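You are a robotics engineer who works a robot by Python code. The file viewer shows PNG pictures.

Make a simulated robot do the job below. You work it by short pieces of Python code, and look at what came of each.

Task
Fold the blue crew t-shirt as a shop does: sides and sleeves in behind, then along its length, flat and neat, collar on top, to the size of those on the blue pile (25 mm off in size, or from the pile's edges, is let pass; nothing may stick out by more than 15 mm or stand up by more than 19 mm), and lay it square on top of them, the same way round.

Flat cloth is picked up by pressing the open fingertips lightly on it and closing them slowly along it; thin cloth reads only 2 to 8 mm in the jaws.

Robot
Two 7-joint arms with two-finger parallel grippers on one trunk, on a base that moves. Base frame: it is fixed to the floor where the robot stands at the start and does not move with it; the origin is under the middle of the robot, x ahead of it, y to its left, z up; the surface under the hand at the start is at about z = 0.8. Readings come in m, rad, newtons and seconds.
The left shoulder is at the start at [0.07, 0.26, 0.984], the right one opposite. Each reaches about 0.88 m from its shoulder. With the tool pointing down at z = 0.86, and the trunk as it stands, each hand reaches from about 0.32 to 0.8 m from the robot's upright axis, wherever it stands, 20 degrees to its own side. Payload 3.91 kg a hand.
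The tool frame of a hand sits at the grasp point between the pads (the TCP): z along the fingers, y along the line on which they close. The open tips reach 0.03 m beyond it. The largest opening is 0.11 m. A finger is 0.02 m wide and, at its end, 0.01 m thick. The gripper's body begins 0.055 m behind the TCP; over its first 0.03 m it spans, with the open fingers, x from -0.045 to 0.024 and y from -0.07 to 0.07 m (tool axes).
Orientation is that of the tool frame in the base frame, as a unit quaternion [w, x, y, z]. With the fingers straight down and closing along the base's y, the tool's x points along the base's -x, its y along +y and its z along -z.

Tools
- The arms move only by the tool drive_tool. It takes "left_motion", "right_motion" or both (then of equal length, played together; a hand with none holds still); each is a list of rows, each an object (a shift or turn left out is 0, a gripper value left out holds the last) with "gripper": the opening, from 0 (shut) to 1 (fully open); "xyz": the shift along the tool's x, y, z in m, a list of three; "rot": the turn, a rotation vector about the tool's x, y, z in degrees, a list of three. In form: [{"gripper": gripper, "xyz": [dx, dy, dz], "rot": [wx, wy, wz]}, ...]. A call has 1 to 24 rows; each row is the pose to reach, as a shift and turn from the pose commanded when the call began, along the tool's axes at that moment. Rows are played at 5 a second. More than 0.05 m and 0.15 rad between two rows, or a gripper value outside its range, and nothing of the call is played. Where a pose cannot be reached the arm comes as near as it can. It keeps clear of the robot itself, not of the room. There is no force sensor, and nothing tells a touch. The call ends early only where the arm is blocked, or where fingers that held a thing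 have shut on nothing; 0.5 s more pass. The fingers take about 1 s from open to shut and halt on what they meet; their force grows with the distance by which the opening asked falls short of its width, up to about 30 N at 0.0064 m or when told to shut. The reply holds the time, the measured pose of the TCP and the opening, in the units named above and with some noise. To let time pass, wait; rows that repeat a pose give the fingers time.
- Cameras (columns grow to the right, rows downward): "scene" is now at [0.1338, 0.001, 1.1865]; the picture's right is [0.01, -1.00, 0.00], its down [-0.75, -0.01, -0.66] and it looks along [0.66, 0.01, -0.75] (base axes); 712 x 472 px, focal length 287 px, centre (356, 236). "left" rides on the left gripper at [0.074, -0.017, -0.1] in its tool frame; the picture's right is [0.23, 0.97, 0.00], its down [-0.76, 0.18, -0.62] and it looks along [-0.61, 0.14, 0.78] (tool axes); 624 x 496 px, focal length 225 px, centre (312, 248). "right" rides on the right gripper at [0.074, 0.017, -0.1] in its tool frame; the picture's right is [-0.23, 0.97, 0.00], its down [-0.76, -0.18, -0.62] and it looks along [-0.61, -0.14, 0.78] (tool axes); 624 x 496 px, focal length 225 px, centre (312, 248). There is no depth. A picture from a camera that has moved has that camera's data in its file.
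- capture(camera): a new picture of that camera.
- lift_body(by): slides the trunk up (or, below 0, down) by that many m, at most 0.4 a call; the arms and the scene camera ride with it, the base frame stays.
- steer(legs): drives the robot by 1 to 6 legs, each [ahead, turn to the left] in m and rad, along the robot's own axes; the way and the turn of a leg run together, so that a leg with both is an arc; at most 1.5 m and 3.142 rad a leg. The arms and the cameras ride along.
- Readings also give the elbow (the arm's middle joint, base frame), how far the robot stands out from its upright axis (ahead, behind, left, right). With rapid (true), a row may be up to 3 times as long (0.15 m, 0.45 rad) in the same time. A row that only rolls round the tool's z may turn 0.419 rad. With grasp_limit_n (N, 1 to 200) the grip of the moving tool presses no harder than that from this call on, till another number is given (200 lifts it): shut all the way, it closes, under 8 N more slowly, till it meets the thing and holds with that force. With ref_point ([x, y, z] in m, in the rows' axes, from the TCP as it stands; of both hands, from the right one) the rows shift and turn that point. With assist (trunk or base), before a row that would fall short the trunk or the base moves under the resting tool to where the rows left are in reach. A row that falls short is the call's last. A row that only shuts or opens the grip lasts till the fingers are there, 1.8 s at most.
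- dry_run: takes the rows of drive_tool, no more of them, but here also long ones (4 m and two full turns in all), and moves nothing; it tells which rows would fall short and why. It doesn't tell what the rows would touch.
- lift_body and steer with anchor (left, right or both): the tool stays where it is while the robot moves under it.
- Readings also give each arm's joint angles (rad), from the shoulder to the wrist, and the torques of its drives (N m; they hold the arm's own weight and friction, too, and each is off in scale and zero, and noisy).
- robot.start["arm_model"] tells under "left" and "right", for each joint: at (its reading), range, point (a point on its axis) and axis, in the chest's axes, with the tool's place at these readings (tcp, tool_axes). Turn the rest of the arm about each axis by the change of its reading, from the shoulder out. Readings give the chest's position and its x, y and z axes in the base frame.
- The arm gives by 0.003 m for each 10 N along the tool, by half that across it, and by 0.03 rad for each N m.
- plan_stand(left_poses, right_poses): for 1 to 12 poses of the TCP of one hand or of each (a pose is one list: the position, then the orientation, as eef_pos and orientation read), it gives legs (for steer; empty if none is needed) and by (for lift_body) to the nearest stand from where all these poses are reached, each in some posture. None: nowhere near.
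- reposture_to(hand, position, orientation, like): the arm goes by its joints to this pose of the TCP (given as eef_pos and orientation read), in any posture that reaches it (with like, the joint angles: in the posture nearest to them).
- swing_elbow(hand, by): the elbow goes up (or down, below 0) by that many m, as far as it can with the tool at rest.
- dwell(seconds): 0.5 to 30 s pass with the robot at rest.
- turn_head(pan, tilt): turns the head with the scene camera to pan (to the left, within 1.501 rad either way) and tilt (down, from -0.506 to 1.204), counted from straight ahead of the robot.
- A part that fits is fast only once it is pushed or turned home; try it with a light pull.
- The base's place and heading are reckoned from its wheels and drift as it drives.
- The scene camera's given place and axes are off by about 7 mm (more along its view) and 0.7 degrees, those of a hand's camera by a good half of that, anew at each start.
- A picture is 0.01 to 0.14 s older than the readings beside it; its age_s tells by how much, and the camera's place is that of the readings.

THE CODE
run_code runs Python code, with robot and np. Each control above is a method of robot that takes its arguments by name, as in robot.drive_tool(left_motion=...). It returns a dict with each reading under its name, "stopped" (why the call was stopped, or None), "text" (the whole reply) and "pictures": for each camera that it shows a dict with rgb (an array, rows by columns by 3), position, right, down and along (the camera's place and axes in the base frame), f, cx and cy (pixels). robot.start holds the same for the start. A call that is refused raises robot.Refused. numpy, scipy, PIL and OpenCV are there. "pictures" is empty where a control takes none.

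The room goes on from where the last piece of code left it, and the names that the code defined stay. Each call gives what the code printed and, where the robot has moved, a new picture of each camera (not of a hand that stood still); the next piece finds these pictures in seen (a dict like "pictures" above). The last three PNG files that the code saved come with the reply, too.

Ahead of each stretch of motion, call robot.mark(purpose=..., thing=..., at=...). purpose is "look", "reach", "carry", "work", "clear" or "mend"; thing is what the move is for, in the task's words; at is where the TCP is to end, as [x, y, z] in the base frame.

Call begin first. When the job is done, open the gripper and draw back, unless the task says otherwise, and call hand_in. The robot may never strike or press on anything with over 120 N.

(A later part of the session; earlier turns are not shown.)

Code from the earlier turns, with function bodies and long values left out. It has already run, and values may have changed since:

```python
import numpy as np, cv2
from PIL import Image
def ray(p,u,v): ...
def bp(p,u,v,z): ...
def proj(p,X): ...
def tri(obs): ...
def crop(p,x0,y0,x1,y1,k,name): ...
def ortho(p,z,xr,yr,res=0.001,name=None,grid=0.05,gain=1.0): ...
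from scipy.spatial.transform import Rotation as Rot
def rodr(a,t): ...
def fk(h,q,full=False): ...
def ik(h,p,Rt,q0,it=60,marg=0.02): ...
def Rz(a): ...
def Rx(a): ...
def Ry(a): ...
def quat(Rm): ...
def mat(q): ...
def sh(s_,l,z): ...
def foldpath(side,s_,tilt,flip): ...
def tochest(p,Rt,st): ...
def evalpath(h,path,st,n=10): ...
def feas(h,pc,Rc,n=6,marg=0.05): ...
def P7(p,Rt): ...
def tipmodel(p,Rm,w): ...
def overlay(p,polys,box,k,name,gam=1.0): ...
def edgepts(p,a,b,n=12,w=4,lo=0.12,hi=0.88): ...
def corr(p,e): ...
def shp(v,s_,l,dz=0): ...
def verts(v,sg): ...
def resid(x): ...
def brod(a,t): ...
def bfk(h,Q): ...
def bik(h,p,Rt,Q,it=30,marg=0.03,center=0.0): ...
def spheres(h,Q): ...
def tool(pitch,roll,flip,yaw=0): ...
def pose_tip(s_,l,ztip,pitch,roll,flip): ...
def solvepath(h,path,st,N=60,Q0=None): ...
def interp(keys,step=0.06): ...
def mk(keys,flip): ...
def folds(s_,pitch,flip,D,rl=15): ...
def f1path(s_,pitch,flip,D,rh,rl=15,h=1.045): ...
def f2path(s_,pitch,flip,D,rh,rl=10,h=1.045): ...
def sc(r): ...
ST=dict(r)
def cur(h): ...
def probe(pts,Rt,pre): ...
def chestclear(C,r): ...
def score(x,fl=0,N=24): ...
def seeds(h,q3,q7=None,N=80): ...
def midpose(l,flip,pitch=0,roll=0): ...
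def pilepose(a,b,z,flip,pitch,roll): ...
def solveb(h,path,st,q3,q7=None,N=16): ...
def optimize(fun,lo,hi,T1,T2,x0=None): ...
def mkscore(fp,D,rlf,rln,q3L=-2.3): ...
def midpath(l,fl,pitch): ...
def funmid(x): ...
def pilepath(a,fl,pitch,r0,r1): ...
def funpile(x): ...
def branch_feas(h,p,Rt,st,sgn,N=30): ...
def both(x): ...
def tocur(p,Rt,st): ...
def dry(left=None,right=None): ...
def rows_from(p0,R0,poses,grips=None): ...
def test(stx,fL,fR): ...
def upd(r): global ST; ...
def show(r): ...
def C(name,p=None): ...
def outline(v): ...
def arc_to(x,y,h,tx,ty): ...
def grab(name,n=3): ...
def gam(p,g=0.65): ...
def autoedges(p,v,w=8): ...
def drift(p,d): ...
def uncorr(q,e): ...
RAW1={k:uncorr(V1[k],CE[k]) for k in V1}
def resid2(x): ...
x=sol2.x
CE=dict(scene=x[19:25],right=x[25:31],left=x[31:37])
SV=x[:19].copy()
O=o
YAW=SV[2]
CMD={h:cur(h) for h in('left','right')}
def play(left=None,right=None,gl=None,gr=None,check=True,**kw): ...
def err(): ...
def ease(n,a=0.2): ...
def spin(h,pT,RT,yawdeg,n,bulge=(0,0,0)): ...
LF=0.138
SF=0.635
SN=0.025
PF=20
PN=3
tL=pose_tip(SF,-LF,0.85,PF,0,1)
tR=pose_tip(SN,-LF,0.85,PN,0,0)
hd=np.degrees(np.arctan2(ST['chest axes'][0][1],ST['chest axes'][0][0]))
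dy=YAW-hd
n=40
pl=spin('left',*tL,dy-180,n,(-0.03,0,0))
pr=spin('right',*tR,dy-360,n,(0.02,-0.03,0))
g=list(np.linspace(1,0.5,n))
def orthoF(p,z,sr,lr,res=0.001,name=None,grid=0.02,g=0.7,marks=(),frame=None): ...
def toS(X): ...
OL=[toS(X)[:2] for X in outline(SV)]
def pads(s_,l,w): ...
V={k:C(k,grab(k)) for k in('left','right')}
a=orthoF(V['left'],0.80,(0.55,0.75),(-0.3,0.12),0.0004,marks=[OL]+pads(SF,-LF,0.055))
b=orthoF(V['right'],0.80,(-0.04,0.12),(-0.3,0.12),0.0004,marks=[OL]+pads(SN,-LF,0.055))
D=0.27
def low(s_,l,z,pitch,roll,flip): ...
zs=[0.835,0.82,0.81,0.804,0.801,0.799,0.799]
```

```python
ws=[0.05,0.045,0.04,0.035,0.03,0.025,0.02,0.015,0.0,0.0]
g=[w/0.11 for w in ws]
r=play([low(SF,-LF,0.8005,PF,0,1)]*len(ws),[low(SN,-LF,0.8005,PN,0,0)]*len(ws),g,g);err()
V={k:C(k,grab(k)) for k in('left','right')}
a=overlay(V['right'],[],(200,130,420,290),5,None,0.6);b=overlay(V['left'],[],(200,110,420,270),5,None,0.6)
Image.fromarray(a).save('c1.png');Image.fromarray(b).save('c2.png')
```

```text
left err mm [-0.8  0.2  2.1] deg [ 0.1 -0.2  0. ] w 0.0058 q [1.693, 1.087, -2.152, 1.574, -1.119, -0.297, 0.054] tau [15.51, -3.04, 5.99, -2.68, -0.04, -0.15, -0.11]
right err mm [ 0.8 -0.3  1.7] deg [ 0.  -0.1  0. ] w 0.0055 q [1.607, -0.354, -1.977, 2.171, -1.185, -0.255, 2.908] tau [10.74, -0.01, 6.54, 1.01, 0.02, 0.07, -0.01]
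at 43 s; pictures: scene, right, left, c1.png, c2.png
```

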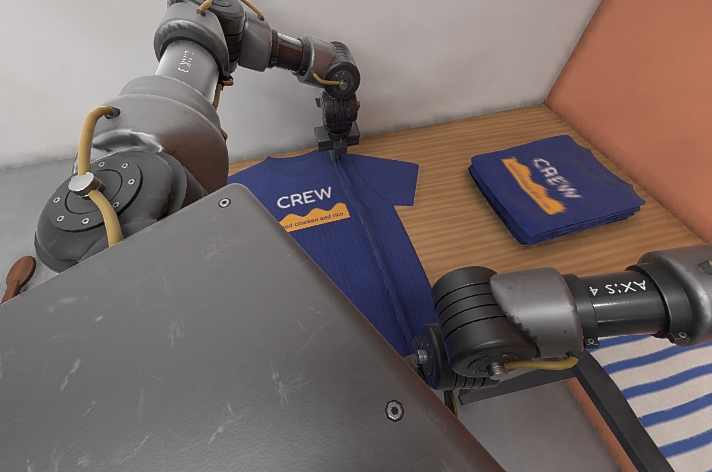

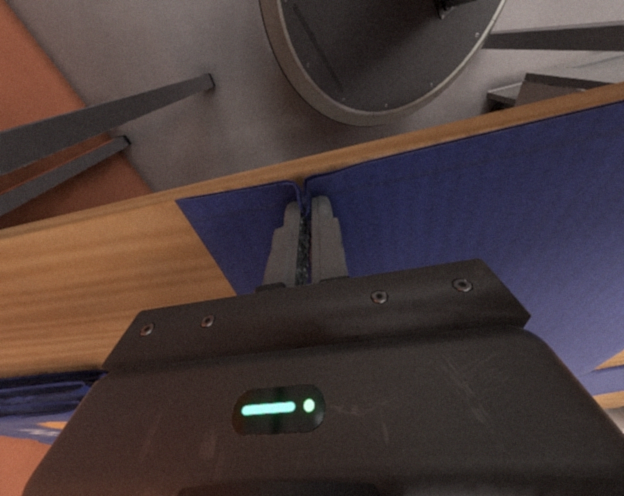

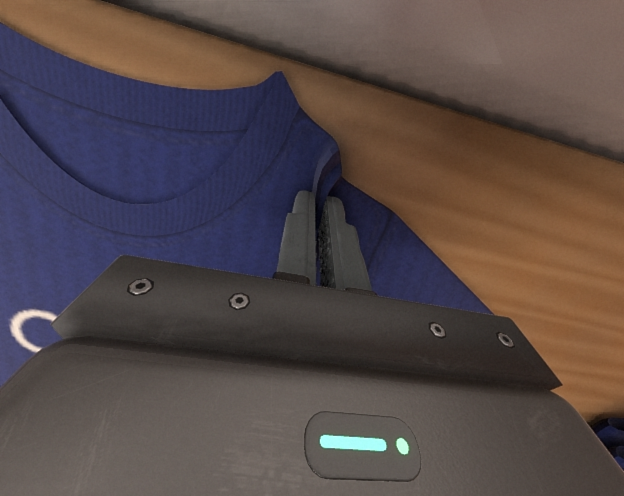

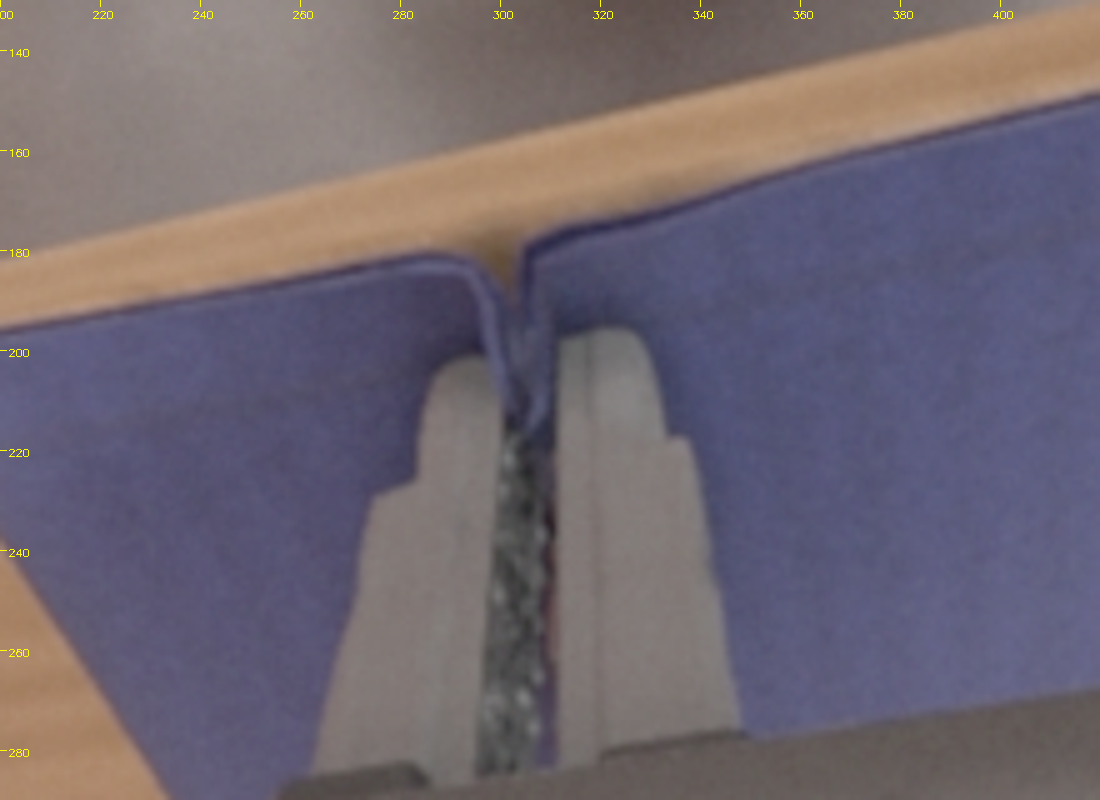

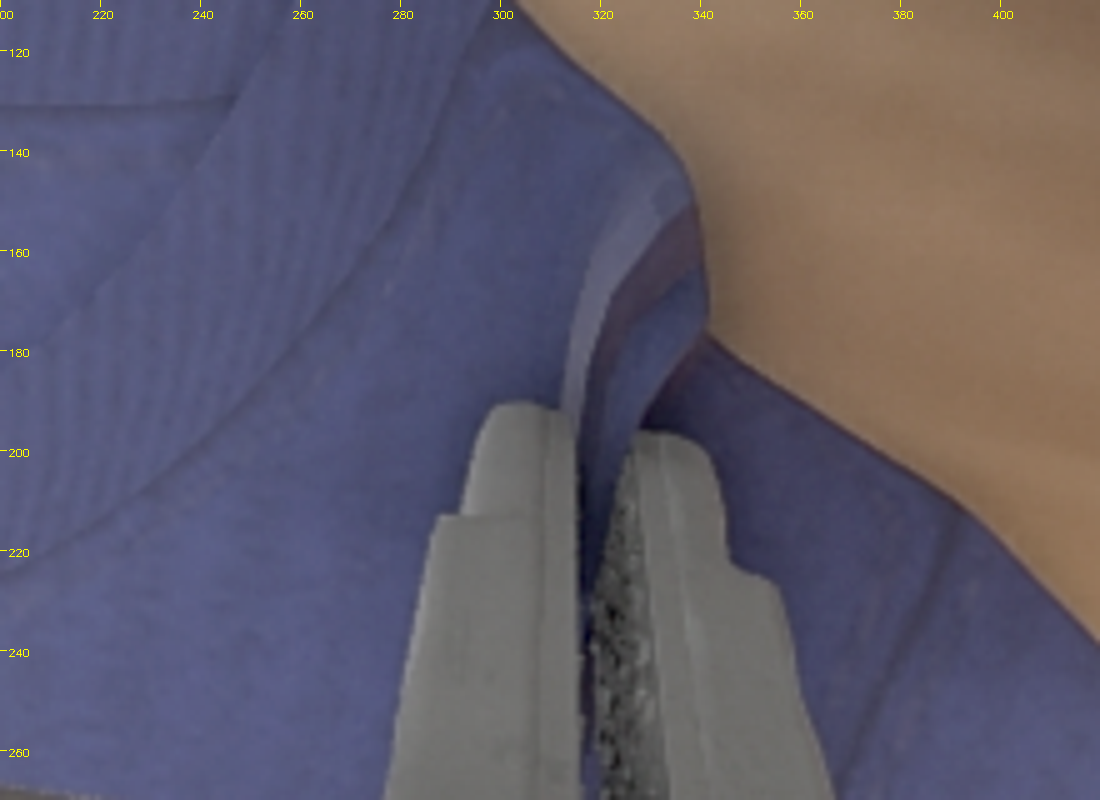

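```python
from scipy.interpolate import PchipInterpolator
def smooth(keys,n,a=0.25):
    K=np.array(keys,float);d=np.r_[0,np.cumsum(np.maximum(1e-4,np.linalg.norm(np.diff(K[:,:3],axis=0),axis=1)))]
    return PchipInterpolator(d/d[-1],K)(ease(n,a))
def poses(K,flip):return [low(*k,flip) for k in K]
for rf,rn,pe,re in ((-10,0,24,0),(-20,10,24,0),(-30,15,24,0),(-20,10,28,0),(-20,10,28,5),(-20,10,30,10)):
    kf=[(SF,-LF,0.8005,PF,0),(SF+.003,-LF,1.045,PF,rf),(SF+.003,-0.37,0.825,pe,re),(SF+.003,-0.39,0.812,pe,re)]
    kn=[(SN,-LF,0.8005,PN,0),(SN,-LF,1.045,PN,rn),(SN,-0.37,0.825,PN,20),(SN,-0.39,0.812,PN,20)]
    print(rf,rn,pe,re,dry(poses(smooth(kf,22),1),poses(smooth(kn,22),0))[:330])
```

```text
-10 0 24 0 left hand would fall short: row 22 (row 22: joint 3 at its end (1 is at the shoulder); short by 0.006 m and 0.0 rad; another posture of the arm reaches the last pose; with assist the robot looks for a place from which the rows are in reach)
right hand would fall short: row 4, 5, 6, 7, 8, 9 (row 4: joint 5, 7 at its end (1 is at 
-20 10 24 0 left hand would fall short: row 22 (row 22: joint 3 at its end (1 is at the shoulder); short by 0.006 m and 0.0 rad; another posture of the arm reaches the last pose; with assist the robot looks for a place from which the rows are in reach)
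-30 15 24 0 left hand would fall short: row 22 (row 22: joint 3 at its end (1 is at the shoulder); short by 0.006 m and 0.0 rad; another posture of the arm reaches the last pose; with assist the robot looks for a place from which the rows are in reach)
-20 10 28 0 every row is in reach
-20 10 28 5 left hand would fall short: row 21, 22 (row 21: joint 3 at its end (1 is at the shoulder); short by 0.015 m and 0.0 rad; another posture of the arm reaches the last pose; with assist the robot looks for a place from which the rows are in reach)
-20 10 30 10 left hand would fall short: row 20, 21, 22 (row 20: joint 3 at its end (1 is at the shoulder); short by 0.021 m and 0.0 rad; another posture of the arm reaches the last pose; with assist the robot looks for a place from which the rows are in reach)
at 46 s; pictures: scene
```

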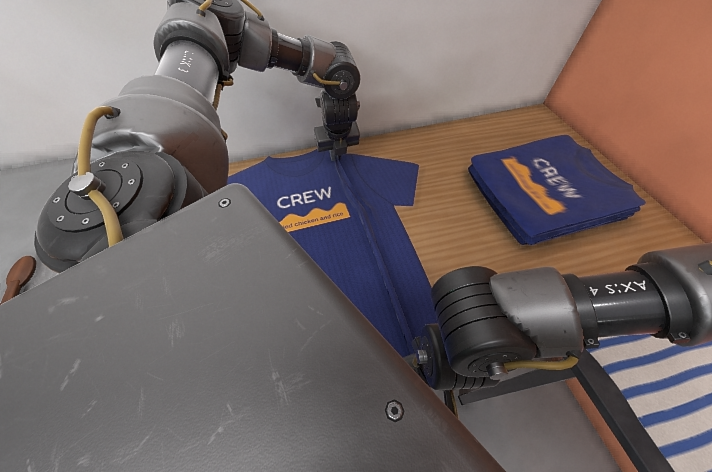

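```python
robot.mark(purpose="work",thing="blue crew t-shirt, fold right side and sleeve behind",at=[float(v) for v in low(SF,-0.39,0.812,28,0,1)[0]])
kf=[(SF,-LF,0.8005,PF,0),(SF+.003,-LF,1.05,PF,-20)]
kn=[(SN,-LF,0.8005,PN,0),(SN,-LF,1.05,PN,15)]
r=play(poses(smooth(kf,16),1),poses(smooth(kn,16),0));err()
```

```text
left err mm [-0.5  0.   0.5] deg [ 0.4  0.1 -0.3] w 0.0055 q [2.361, 1.33, -2.054, 1.792, -1.478, -0.115, 0.033] tau [12.11, -13.99, 6.91, -2.93, 0.63, -0.6, -0.1]
right err mm [-0.3 -0.8 -0.3] deg [-0.  -0.2 -0.2] w 0.0052 q [2.011, 0.005, -1.398, 2.255, -1.108, 0.469, 2.901] tau [12.09, 4.08, 9.16, -2.47, 0.41, 0.24, -0.01]
at 50 s; pictures: scene, right, left
```

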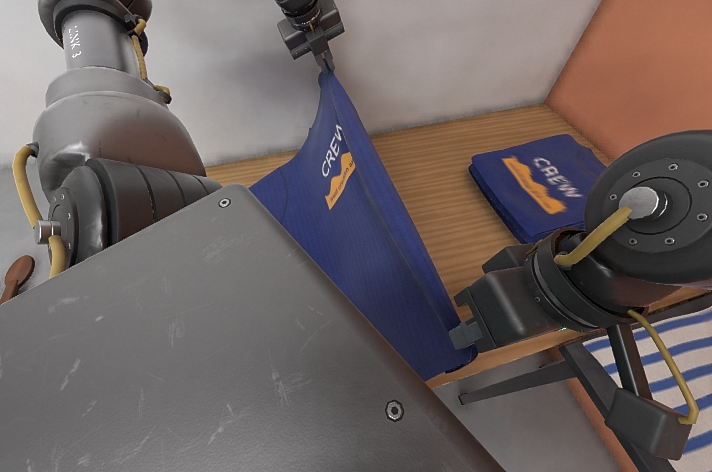

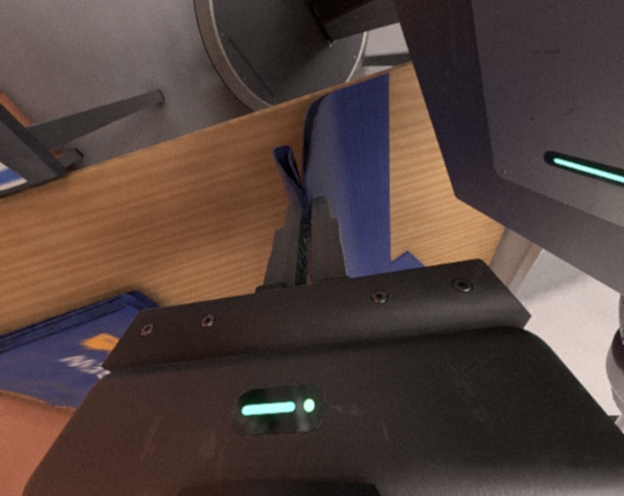

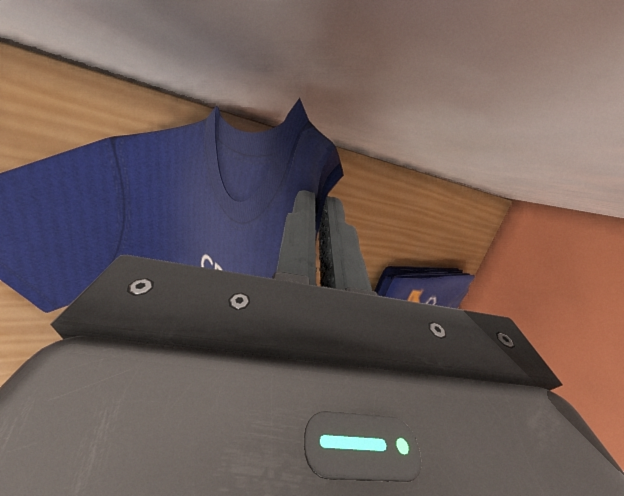

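```python
def orthoV(p,s_,lr,zr,res=0.001,name=None,grid=0.02,g=0.6):
    ls=np.arange(lr[1],lr[0],-res)-res/2;zs=np.arange(zr[1],zr[0],-res)-res/2
    Z,B=np.meshgrid(zs,ls,indexing='ij');P=np.stack([np.full_like(Z,s_),B,Z],-1)@Rz(YAW).T+O
    uv=proj(p,P).astype(np.float32);a=cv2.remap(gam(p,g)['rgb'],uv[...,0]-0.5,uv[...,1]-0.5,cv2.INTER_CUBIC)
    a[((P-p['position'])@p['along'])<0.01]=0;b=a.copy()
    gs=np.arange(np.ceil(zr[0]/grid)*grid,zr[1],grid);gl=np.arange(np.ceil(lr[0]/grid)*grid,lr[1],grid)
    for x in gs:r_=int(round((zr[1]-x)/res));cv2.line(b,(0,r_),(b.shape[1],r_),(255,255,255),1)
    for y in gl:c=int(round((lr[1]-y)/res));cv2.line(b,(c,0),(c,b.shape[0]),(255,255,255),1)
    b=(0.88*a+0.12*b).astype(np.uint8);k=max(1,int(np.ceil(36*res/grid)))
    for x in gs:r_=int(round((zr[1]-x)/res));cv2.putText(b,'%d'%round(x*1000),(2,r_+4),0,0.35,(255,255,0),1)
    for y in gl[::k]:c=int(round((lr[1]-y)/res));cv2.putText(b,'%d'%round(y*1000),(c-14,12),0,0.35,(255,255,0),1)
    if name:Image.fromarray(b).save(name)
    return b
V={k:C(k,grab(k)) for k in('left','right','scene')}
tl=cur('left')[0];tr=cur('right')[0]
lines=[np.array([tl,tr]),np.array([sh(0.535,-LF,1.04),sh(0.535,-LF,0.83)]),np.array([sh(0,-LF,0.8),sh(0.7,-LF,0.8)])]
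Image.fromarray(overlay(V['scene'],lines,(230,30,520,400),3,None,0.6)).save('c1.png')
Image.fromarray(overlay(V['right'],[],(230,50,430,280),4,None,0.6)).save('c2.png')
orthoF(V['left'],0.80,(0.4,0.75),(-0.3,0.25),0.0006,name='o.png');
```

```text
at 51 s; pictures: c1.png, c2.png, o.png
```

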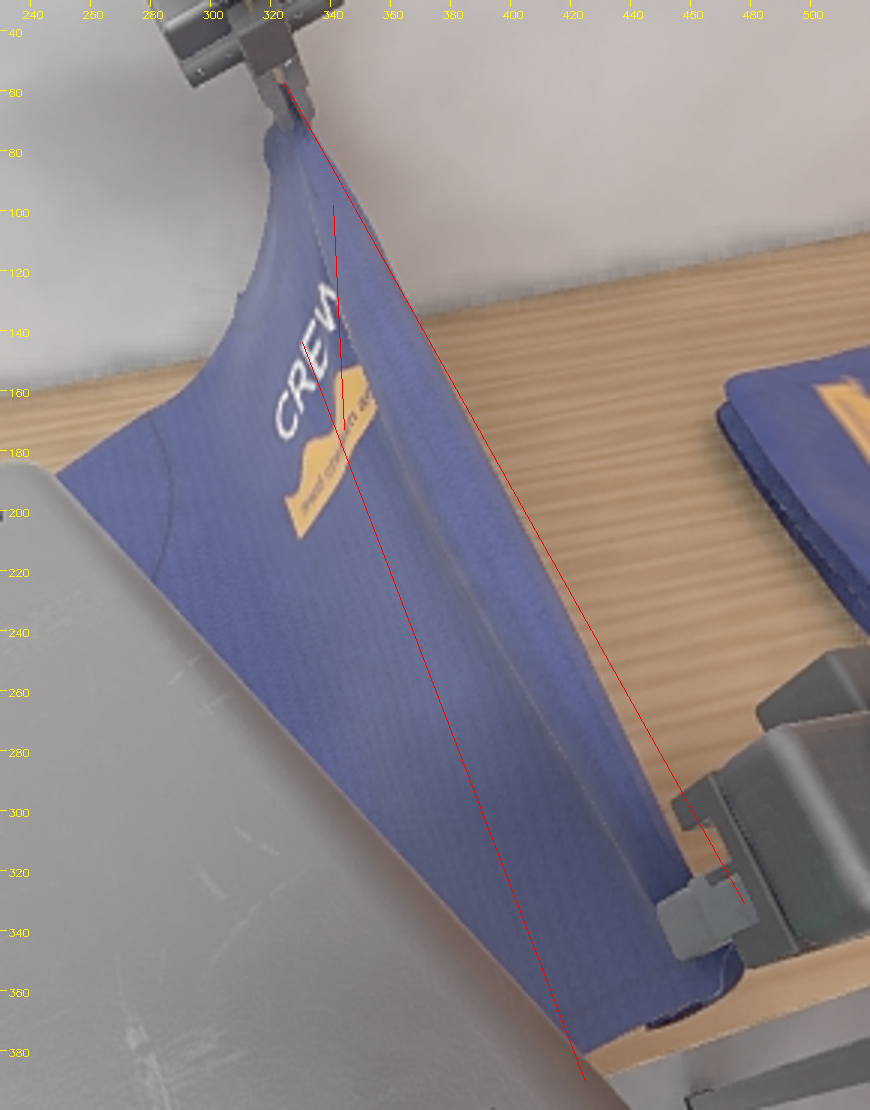

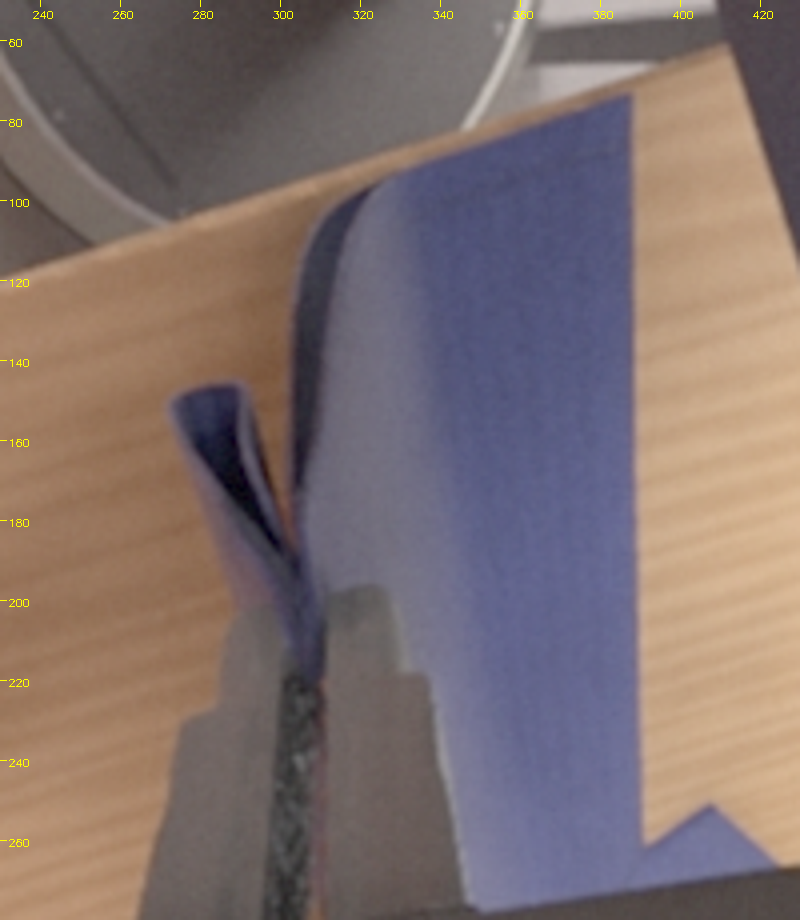

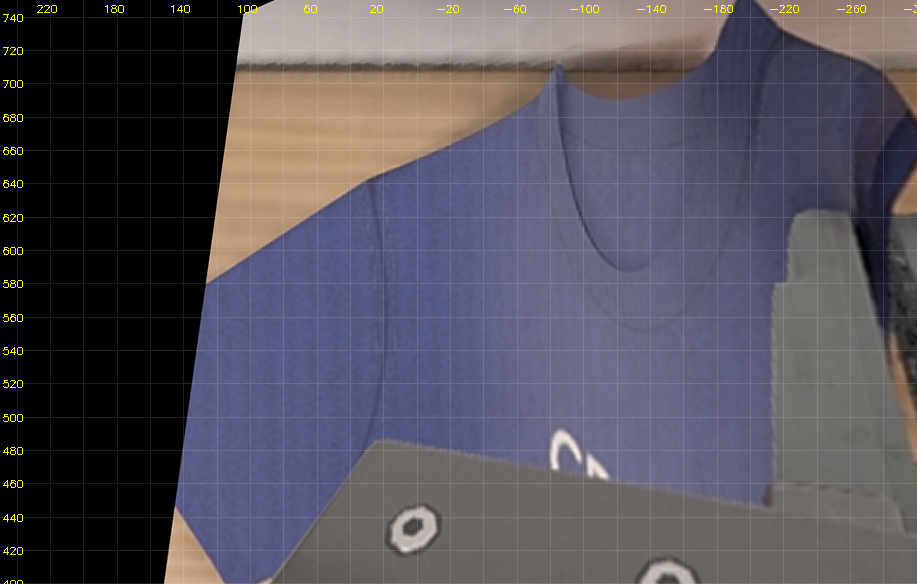

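```python
prof=[(-0.138,1.05,0),(-0.155,1.032,0.07),(-0.185,1.005,0.2),(-0.28,0.90,0.62),(-0.315,0.868,0.76),(-0.37,0.822,0.96),(-0.392,0.811,1)]
kf=[(SF+.003,l,z,PF+9*t,-20*(1-t)) for l,z,t in prof]
kn=[(SN,l,z,PN,15+7*t) for l,z,t in prof]
r=play(poses(smooth(kf,24),1),poses(smooth(kn,24),0));err()
```

```text
left err mm [-0.9 -0.6  0.8] deg [ 0.  -0.2  0.1] w 0.0055 q [1.466, 0.209, -2.475, 0.323, -1.021, 0.297, -0.028] tau [25.2, -0.81, 0.4, -6.57, 0.01, -0.38, -0.06]
right err mm [-0.4 -1.4  0.2] deg [-0.2 -0.1 -0. ] w 0.0052 q [1.587, 0.222, -1.962, 1.494, -1.07, 0.414, 1.745] tau [18.07, -0.22, 9.4, -0.34, 0.06, 0.26, 0.04]
at 56 s; pictures: scene, right, left
```

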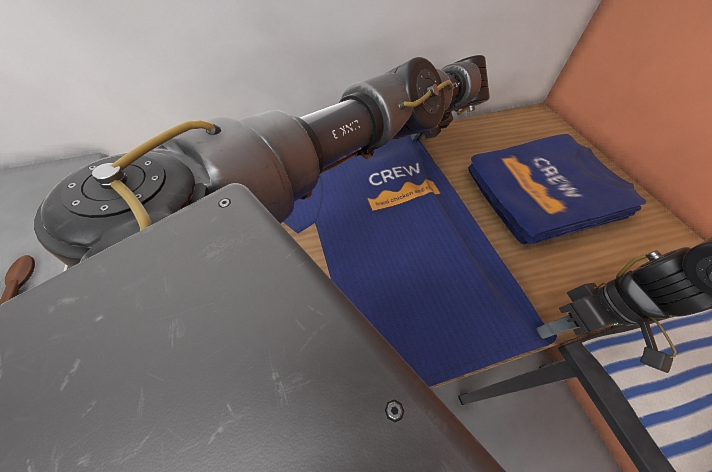

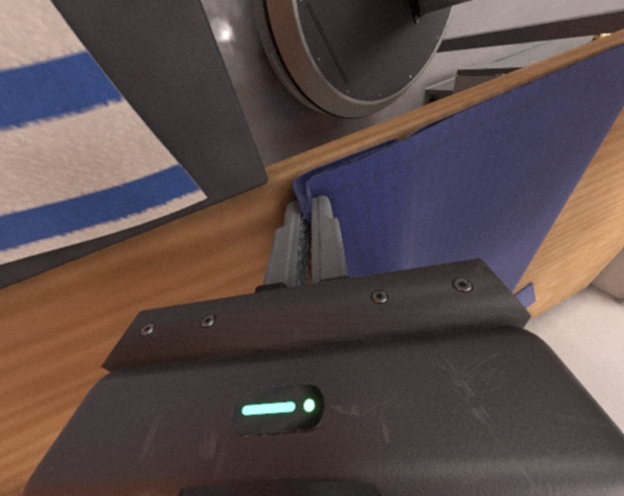

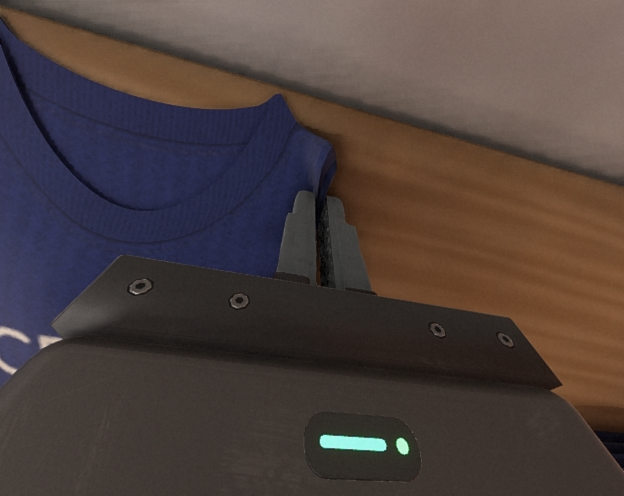

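```python
V={k:C(k,grab(k)) for k in('left','right','scene')}
Image.fromarray(overlay(V['right'],[],(260,90,500,240),5,None,0.6)).save('c2.png')
orthoF(V['scene'],0.805,(-0.05,0.72),(-0.5,0.15),0.0008,name='o.png',g=0.6);
orthoF(V['left'],0.805,(0.5,0.75),(-0.5,-0.1),0.0004,name='o2.png',g=0.6);
```

```text
at 56 s; pictures: c2.png, o.png, o2.png
```

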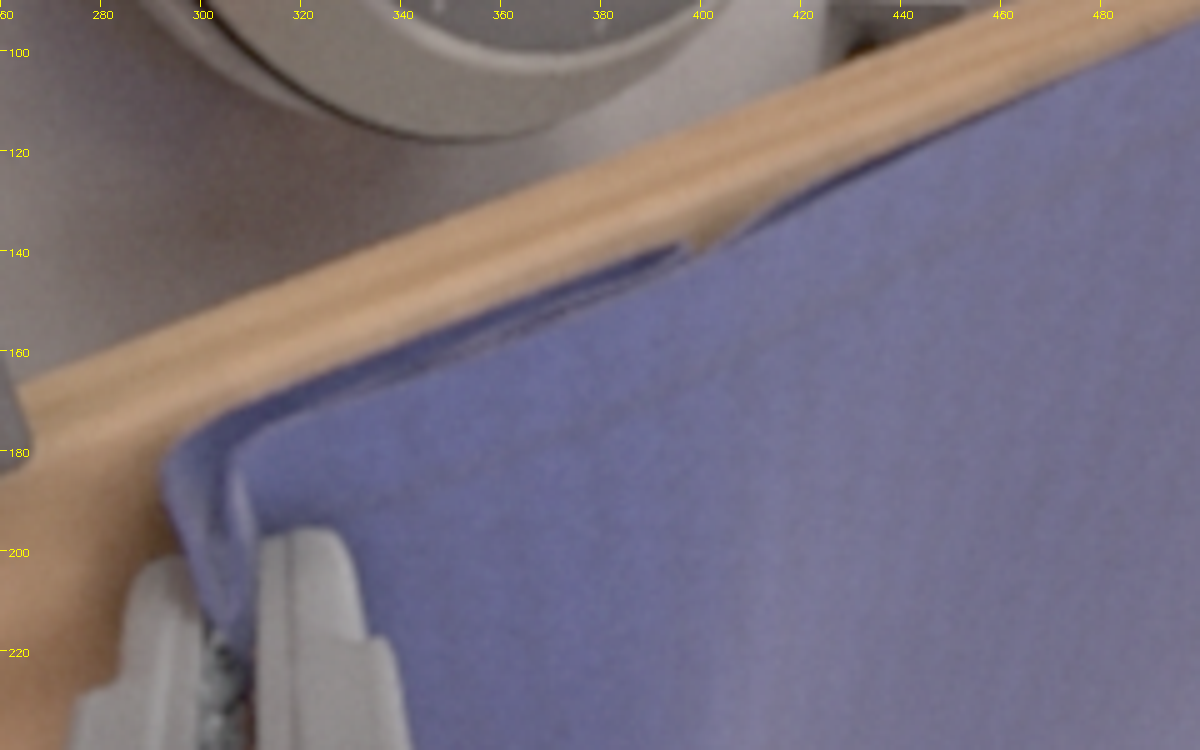

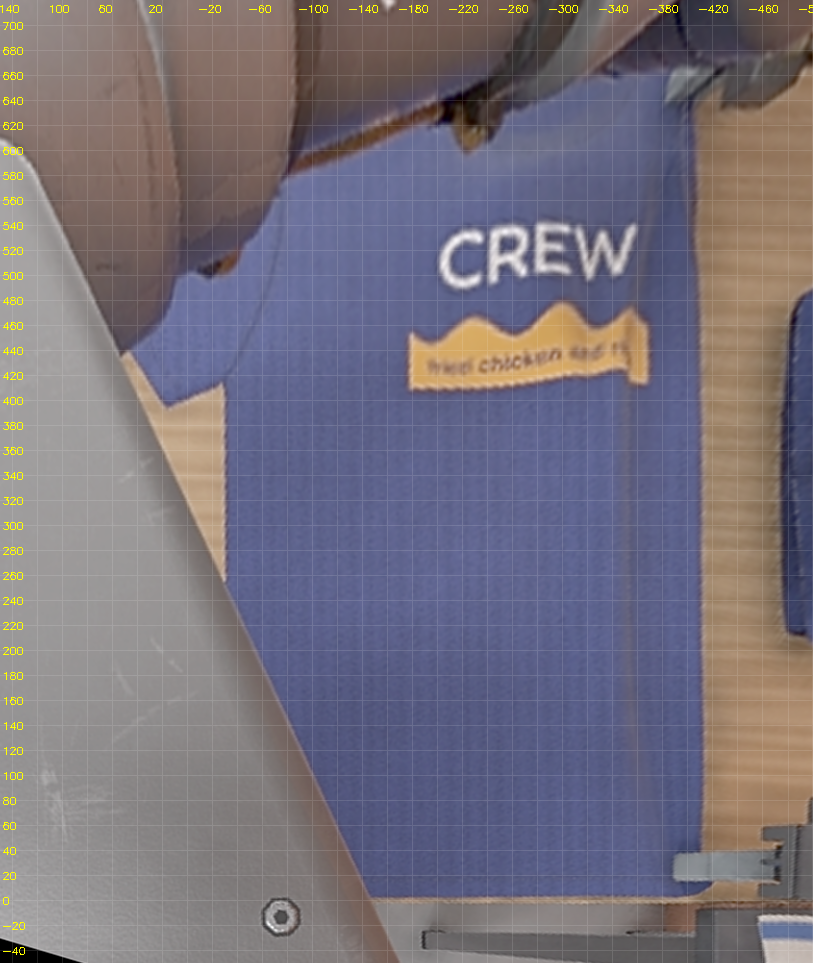

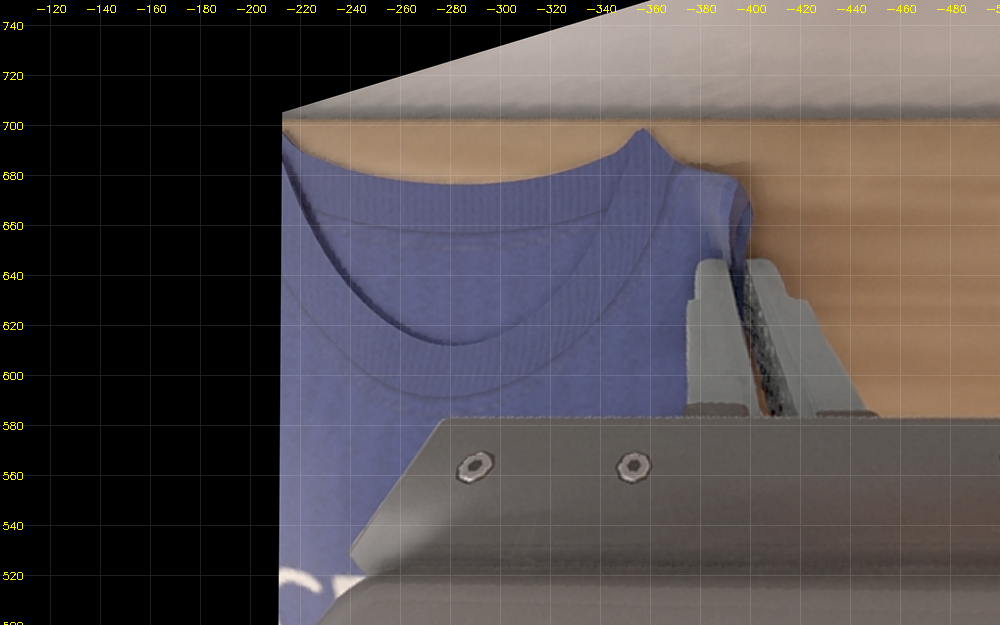

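```python
LC=-0.279;L2=LC+0.138
robot.mark(purpose="clear",thing="blue crew t-shirt",at=[float(v) for v in low(SF,-0.38,0.87,26,0,1)[0]])
kf=[(SF+.003,-0.392,z,29,0) for z in(0.812,0.8135,0.815,0.817,0.82,0.825)]+list(smooth([(SF+.003,-0.392,0.825,29,0),(SF,-0.385,0.86,28,0),(SF,-0.33,0.885,26,0),(SF,-0.2,0.885,22,0),(SF,L2,0.865,PF,0)],14))
kn=[(SN,-0.392-d,z,PN,22) for d,z in((0,0.812),(0.001,0.814),(0.002,0.816),(0.003,0.819),(0.004,0.822),(0.006,0.827))]+list(smooth([(SN,-0.398,0.827,PN,22),(SN,-0.40,0.86,PN,20),(SN,-0.34,0.885,PN,14),(SN,-0.2,0.885,PN,5),(SN,L2,0.865,PN,2)],14))
g=[0.14,0.24,0.34,0.44,0.5]+[0.5]*15
print(dry(poses(kf,1),poses(kn,0)))
r=play(poses(kf[:9],1),poses(kn[:9],0),g[:9],g[:9])
robot.mark(purpose="reach",thing="blue crew t-shirt, left fold line",at=[float(v) for v in low(SF,L2,0.8,PF,0,1)[0]])
r=play(poses(kf[9:],1),poses(kn[9:],0),g[9:],g[9:]);err()
```

```text
every row is in reach
left err mm [-0.3  0.7  0.3] deg [ 0.  -0.2 -0. ] w 0.0548 q [1.843, 1.117, -2.115, 1.634, -1.292, -0.251, 0.07] tau [16.91, -5.25, 7.77, -2.58, -0.23, -0.32, -0.06]
right err mm [-0.2 -1.1 -0.1] deg [ 0.2 -0.2  0.1] w 0.0554 q [1.719, -0.276, -1.782, 2.269, -1.237, -0.099, 2.951] tau [11.85, 1.38, 8.73, 0.07, 0.12, -0.02, 0.02]
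at 61 s; pictures: scene, right, left
```

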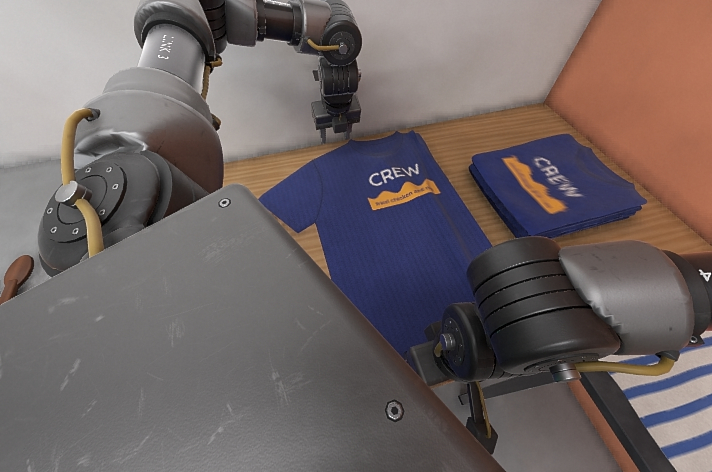

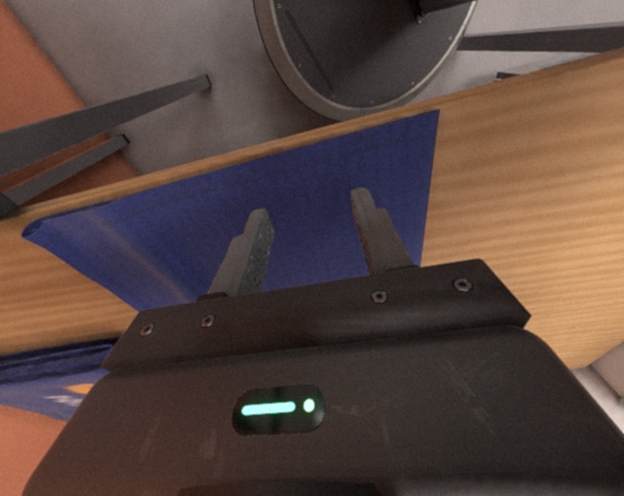

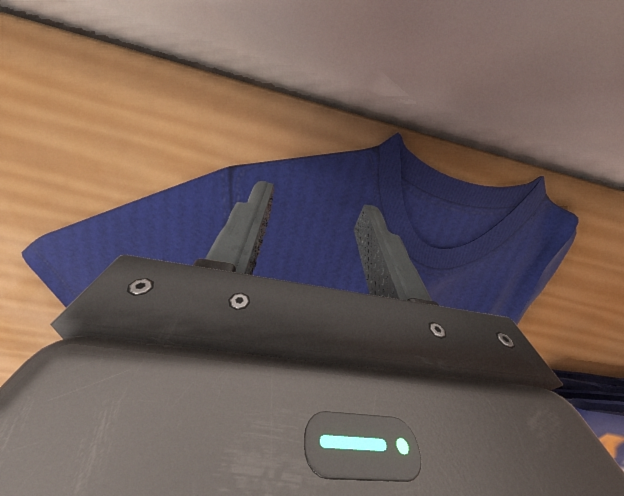

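```python
VA={k:C(k,grab(k)) for k in('left','right','scene')}
OL2=[(a,b+LC) for a,b in OL]
orthoF(VA['scene'],0.803,(-0.05,0.72),(-0.5,0.15),0.0008,name='o.png',g=0.6,marks=[OL2]);
a=orthoF(VA['left'],0.803,(0.5,0.73),(-0.46,0.12),0.0005,g=0.6,marks=[OL2]+pads(SF,L2,0.055))
b=orthoF(VA['right'],0.803,(-0.03,0.16),(-0.46,0.12),0.0005,g=0.6,marks=[OL2]+pads(SN,L2,0.055))
Image.fromarray(np.vstack([a,b])).save('o2.png')
Image.fromarray(overlay(VA['scene'],[],(330,115,510,275),7,None,0.55)).save('c1.png')
```

```text
at 61 s; pictures: o.png, o2.png, c1.png
```

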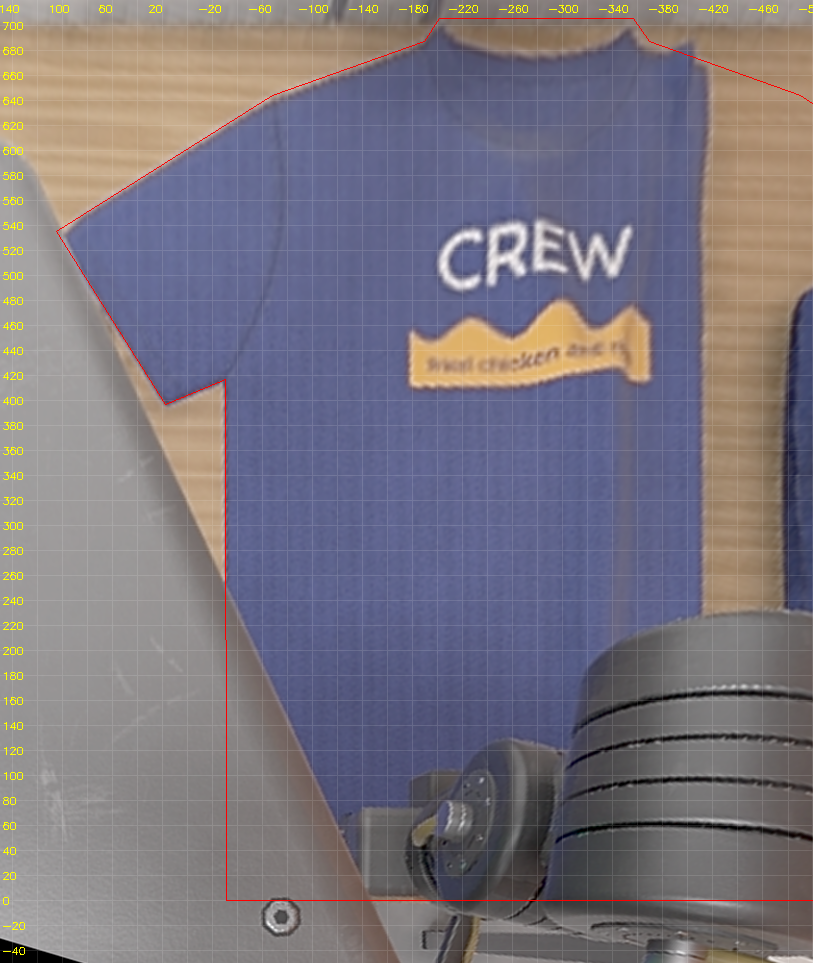

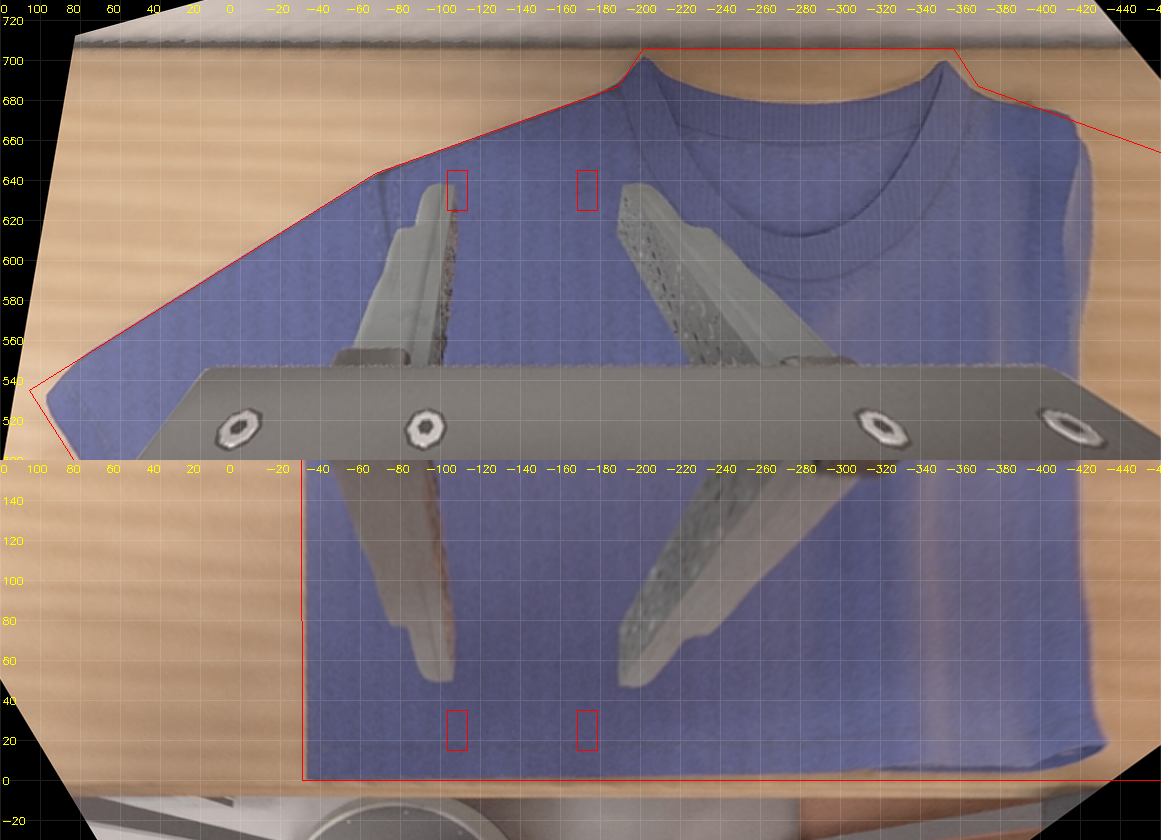

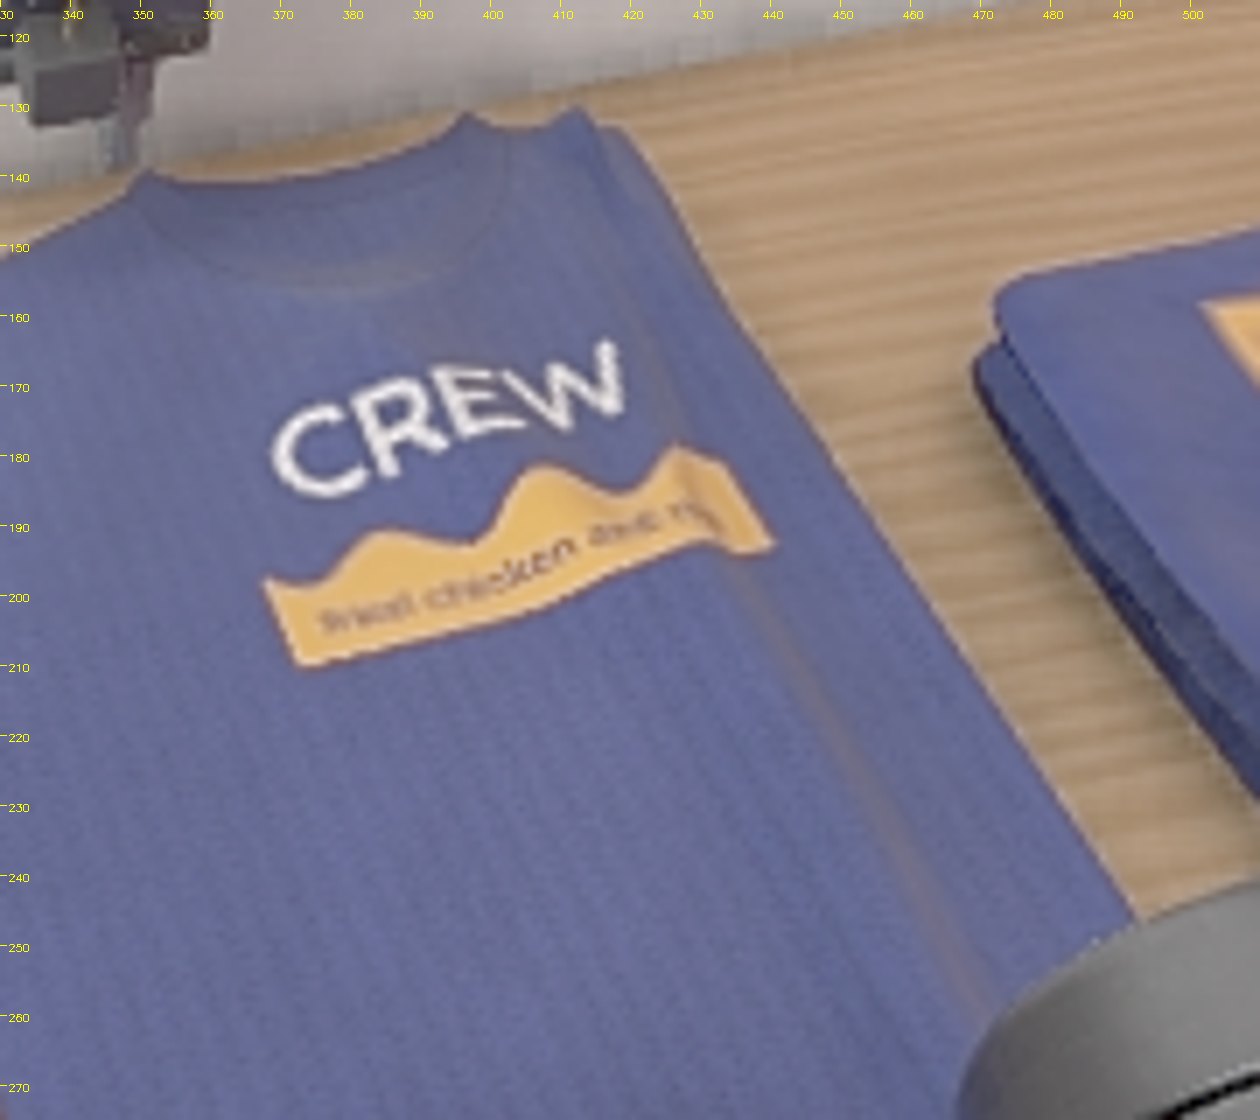

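```python
def orthoraw(p,z,sr,lr,res,frame=None):
    o,yw=(O,YAW) if frame is None else frame
    ss=np.arange(sr[1],sr[0],-res)-res/2;ls=np.arange(lr[1],lr[0],-res)-res/2
    A,B=np.meshgrid(ss,ls,indexing='ij');P=np.stack([A,B,np.zeros_like(A)],-1)@Rz(yw).T+np.array([o[0],o[1],z])
    uv=proj(p,P).astype(np.float32);return cv2.remap(p['rgb'],uv[...,0]-0.5,uv[...,1]-0.5,cv2.INTER_CUBIC)
Lflat=drift(corr(RAW1['left'],CE['left']),x[37:40])
FR0=(np.array([x[0],x[1],0]),x[2])
T=orthoraw(Lflat,0.803,(0.38,0.70),(-0.15,0.15),0.0005,FR0)
N=orthoraw(VA['scene'],0.803,(0.38,0.70),(LC-0.15,LC+0.15),0.0005)
mix=np.dstack([T[...,0],N[...,0],N[...,0]])
Image.fromarray(np.hstack([T,mix])).save('c1.png')
cp=toS(VA['scene']['position']);print(cp)
def chan(a):return cv2.GaussianBlur(a[...,0].astype(np.float32),(0,0),2)
for s0 in (0.415,0.455,0.51):
    row=[]
    for l0 in np.arange(0.09,-0.1,-0.02):
        r0=int((0.70-s0)/0.0005);c0=int((0.15-l0)/0.0005);hh=30 if s0<0.5 else 45
        t_=chan(T)[r0-hh:r0+hh,c0-30:c0+30];w=chan(N)[r0-hh-60:r0+hh+15,max(0,c0-30-30):c0+30+30]
        m=cv2.matchTemplate(w,t_,cv2.TM_CCOEFF_NORMED);i,j=np.unravel_index(m.argmax(),m.shape)
        ds=(60-i)*0.0005;row.append((round(ds*(cp[2]-0.803)/(s0-cp[0])*1000),round((30-j)*0.5)))
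    print(s0,row)
```

```text
Traceback (most recent call last):
  File "code49", line 11, in <module>
    mix=np.dstack([T[...,0],N[...,0],N[...,0]])
ValueError: all the input array dimensions except for the concatenation axis must match exactly, but along dimension 1, the array at index 0 has size 600 and the array at index 1 has size 601
at 61 s; pictures: none, as the robot has not moved
```

```python
N=N[:T.shape[0],:600];T=T[:,:600]
mix=np.dstack([T[...,0],N[...,0],N[...,0]])
Image.fromarray(np.hstack([T,mix])).save('c1.png')
cp=toS(VA['scene']['position']);print(cp)
def chan(a):return cv2.GaussianBlur(a[...,0].astype(np.float32),(0,0),2)
Tp=np.pad(chan(T),100,mode='edge');Np=np.pad(chan(N),100,mode='edge')
print(np.round(np.arange(0.09,-0.1,-0.02)+LC,2))
for s0 in (0.415,0.455,0.51):
    row=[]
    for l0 in np.arange(0.09,-0.1,-0.02):
        r0=int((0.70-s0)/0.0005)+100;c0=int((0.15-l0)/0.0005)+100;hh=30 if s0<0.5 else 45
        t_=Tp[r0-hh:r0+hh,c0-30:c0+30];w=Np[r0-hh-50:r0+hh+15,c0-30-24:c0+30+24]
        m=cv2.matchTemplate(w,t_,cv2.TM_CCOEFF_NORMED);i,j=np.unravel_index(m.argmax(),m.shape)
        ds=(50-i)*0.0005;row.append((round(ds*(cp[2]-0.803)/(s0-cp[0])*1000),round((24-j)*0.5)))
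    print(s0,row)
```

```text
[-0.0215 -0.0052  1.3722]
[-0.19 -0.21 -0.23 -0.25 -0.27 -0.29 -0.31 -0.33 -0.35 -0.37]
0.415 [(0, 0), (0, 1), (0, 1), (1, 1), (1, 9), (3, 12), (14, -4), (18, -4), (18, 12), (7, 8)]
0.455 [(0, 0), (1, 0), (0, 0), (4, 4), (4, 4), (17, -4), (18, 2), (12, 1), (10, 5), (8, 9)]
0.51 [(1, 1), (3, 2), (7, -2), (12, -2), (15, -4), (16, -4), (12, 2), (7, 2), (9, 1), (11, 0)]
at 61 s; pictures: c1.png
```

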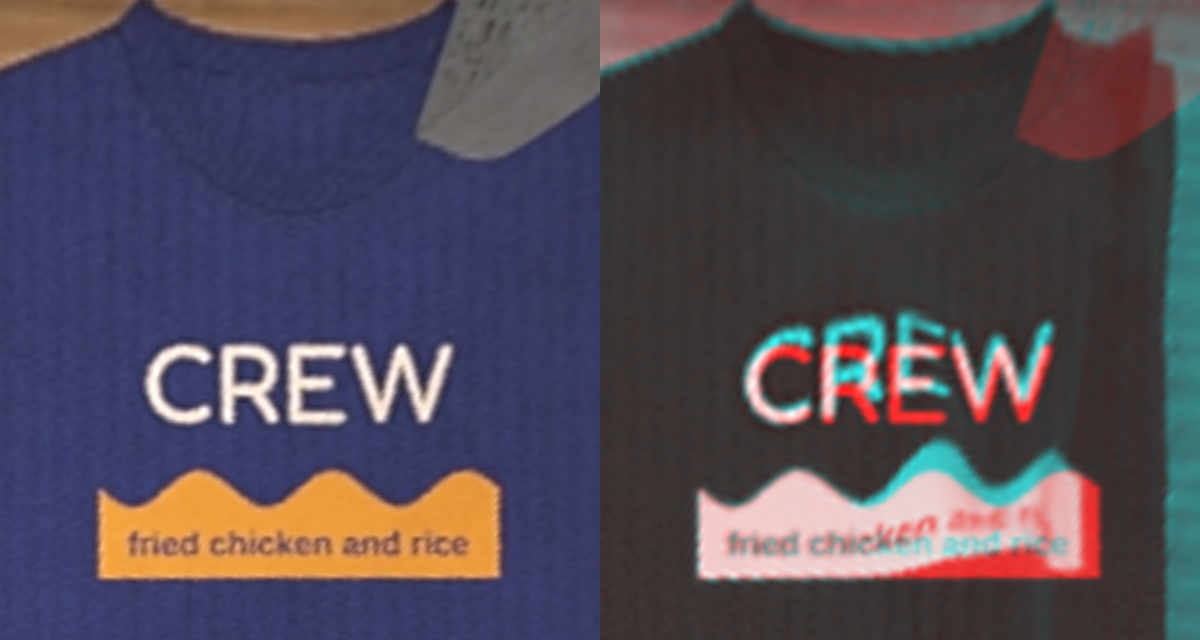

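```python
L2=LC+0.139
for pt,rf,rn,re_f,re_n in ((24,-15,0,-15,-5),(22,-20,0,-20,-8),(20,-25,-10,-20,-10),(24,-10,-10,-20,-15)):
    kf=[(SF,L2,0.8005,PF,0),(SF+.003,-0.40,1.05,pt,rf),(SF+.003,-0.165,0.812,PF,re_f)]
    kn=[(SN,L2,0.8005,PN,0),(SN,-0.40,1.05,PN,rn),(SN,-0.165,0.812,PN,re_n)]
    print(pt,rf,rn,re_f,re_n,dry(poses(kf[:1]+list(smooth(kf,22)),1),poses(kn[:1]+list(smooth(kn,22)),0))[:430])
```

```text
24 -15 0 -15 -5 every row is in reach
22 -20 0 -20 -8 every row is in reach
20 -25 -10 -20 -10 right hand would fall short: row 23 (row 23: joint 2, 7 at its end (1 is at the shoulder); short by 0.01 m and 0.0 rad; the last pose is in reach with the trunk moved by 0.05 m; with assist the robot looks for a place from which the rows are in reach)
24 -10 -10 -20 -15 right hand would fall short: row 21, 22, 23 (row 21: joint 5, 7 at its end (1 is at the shoulder); short by 0.011 m and 0.0 rad; the last pose is in reach with the trunk moved by 0.15 m; with assist the robot looks for a place from which the rows are in reach)
at 61 s; pictures: scene
```

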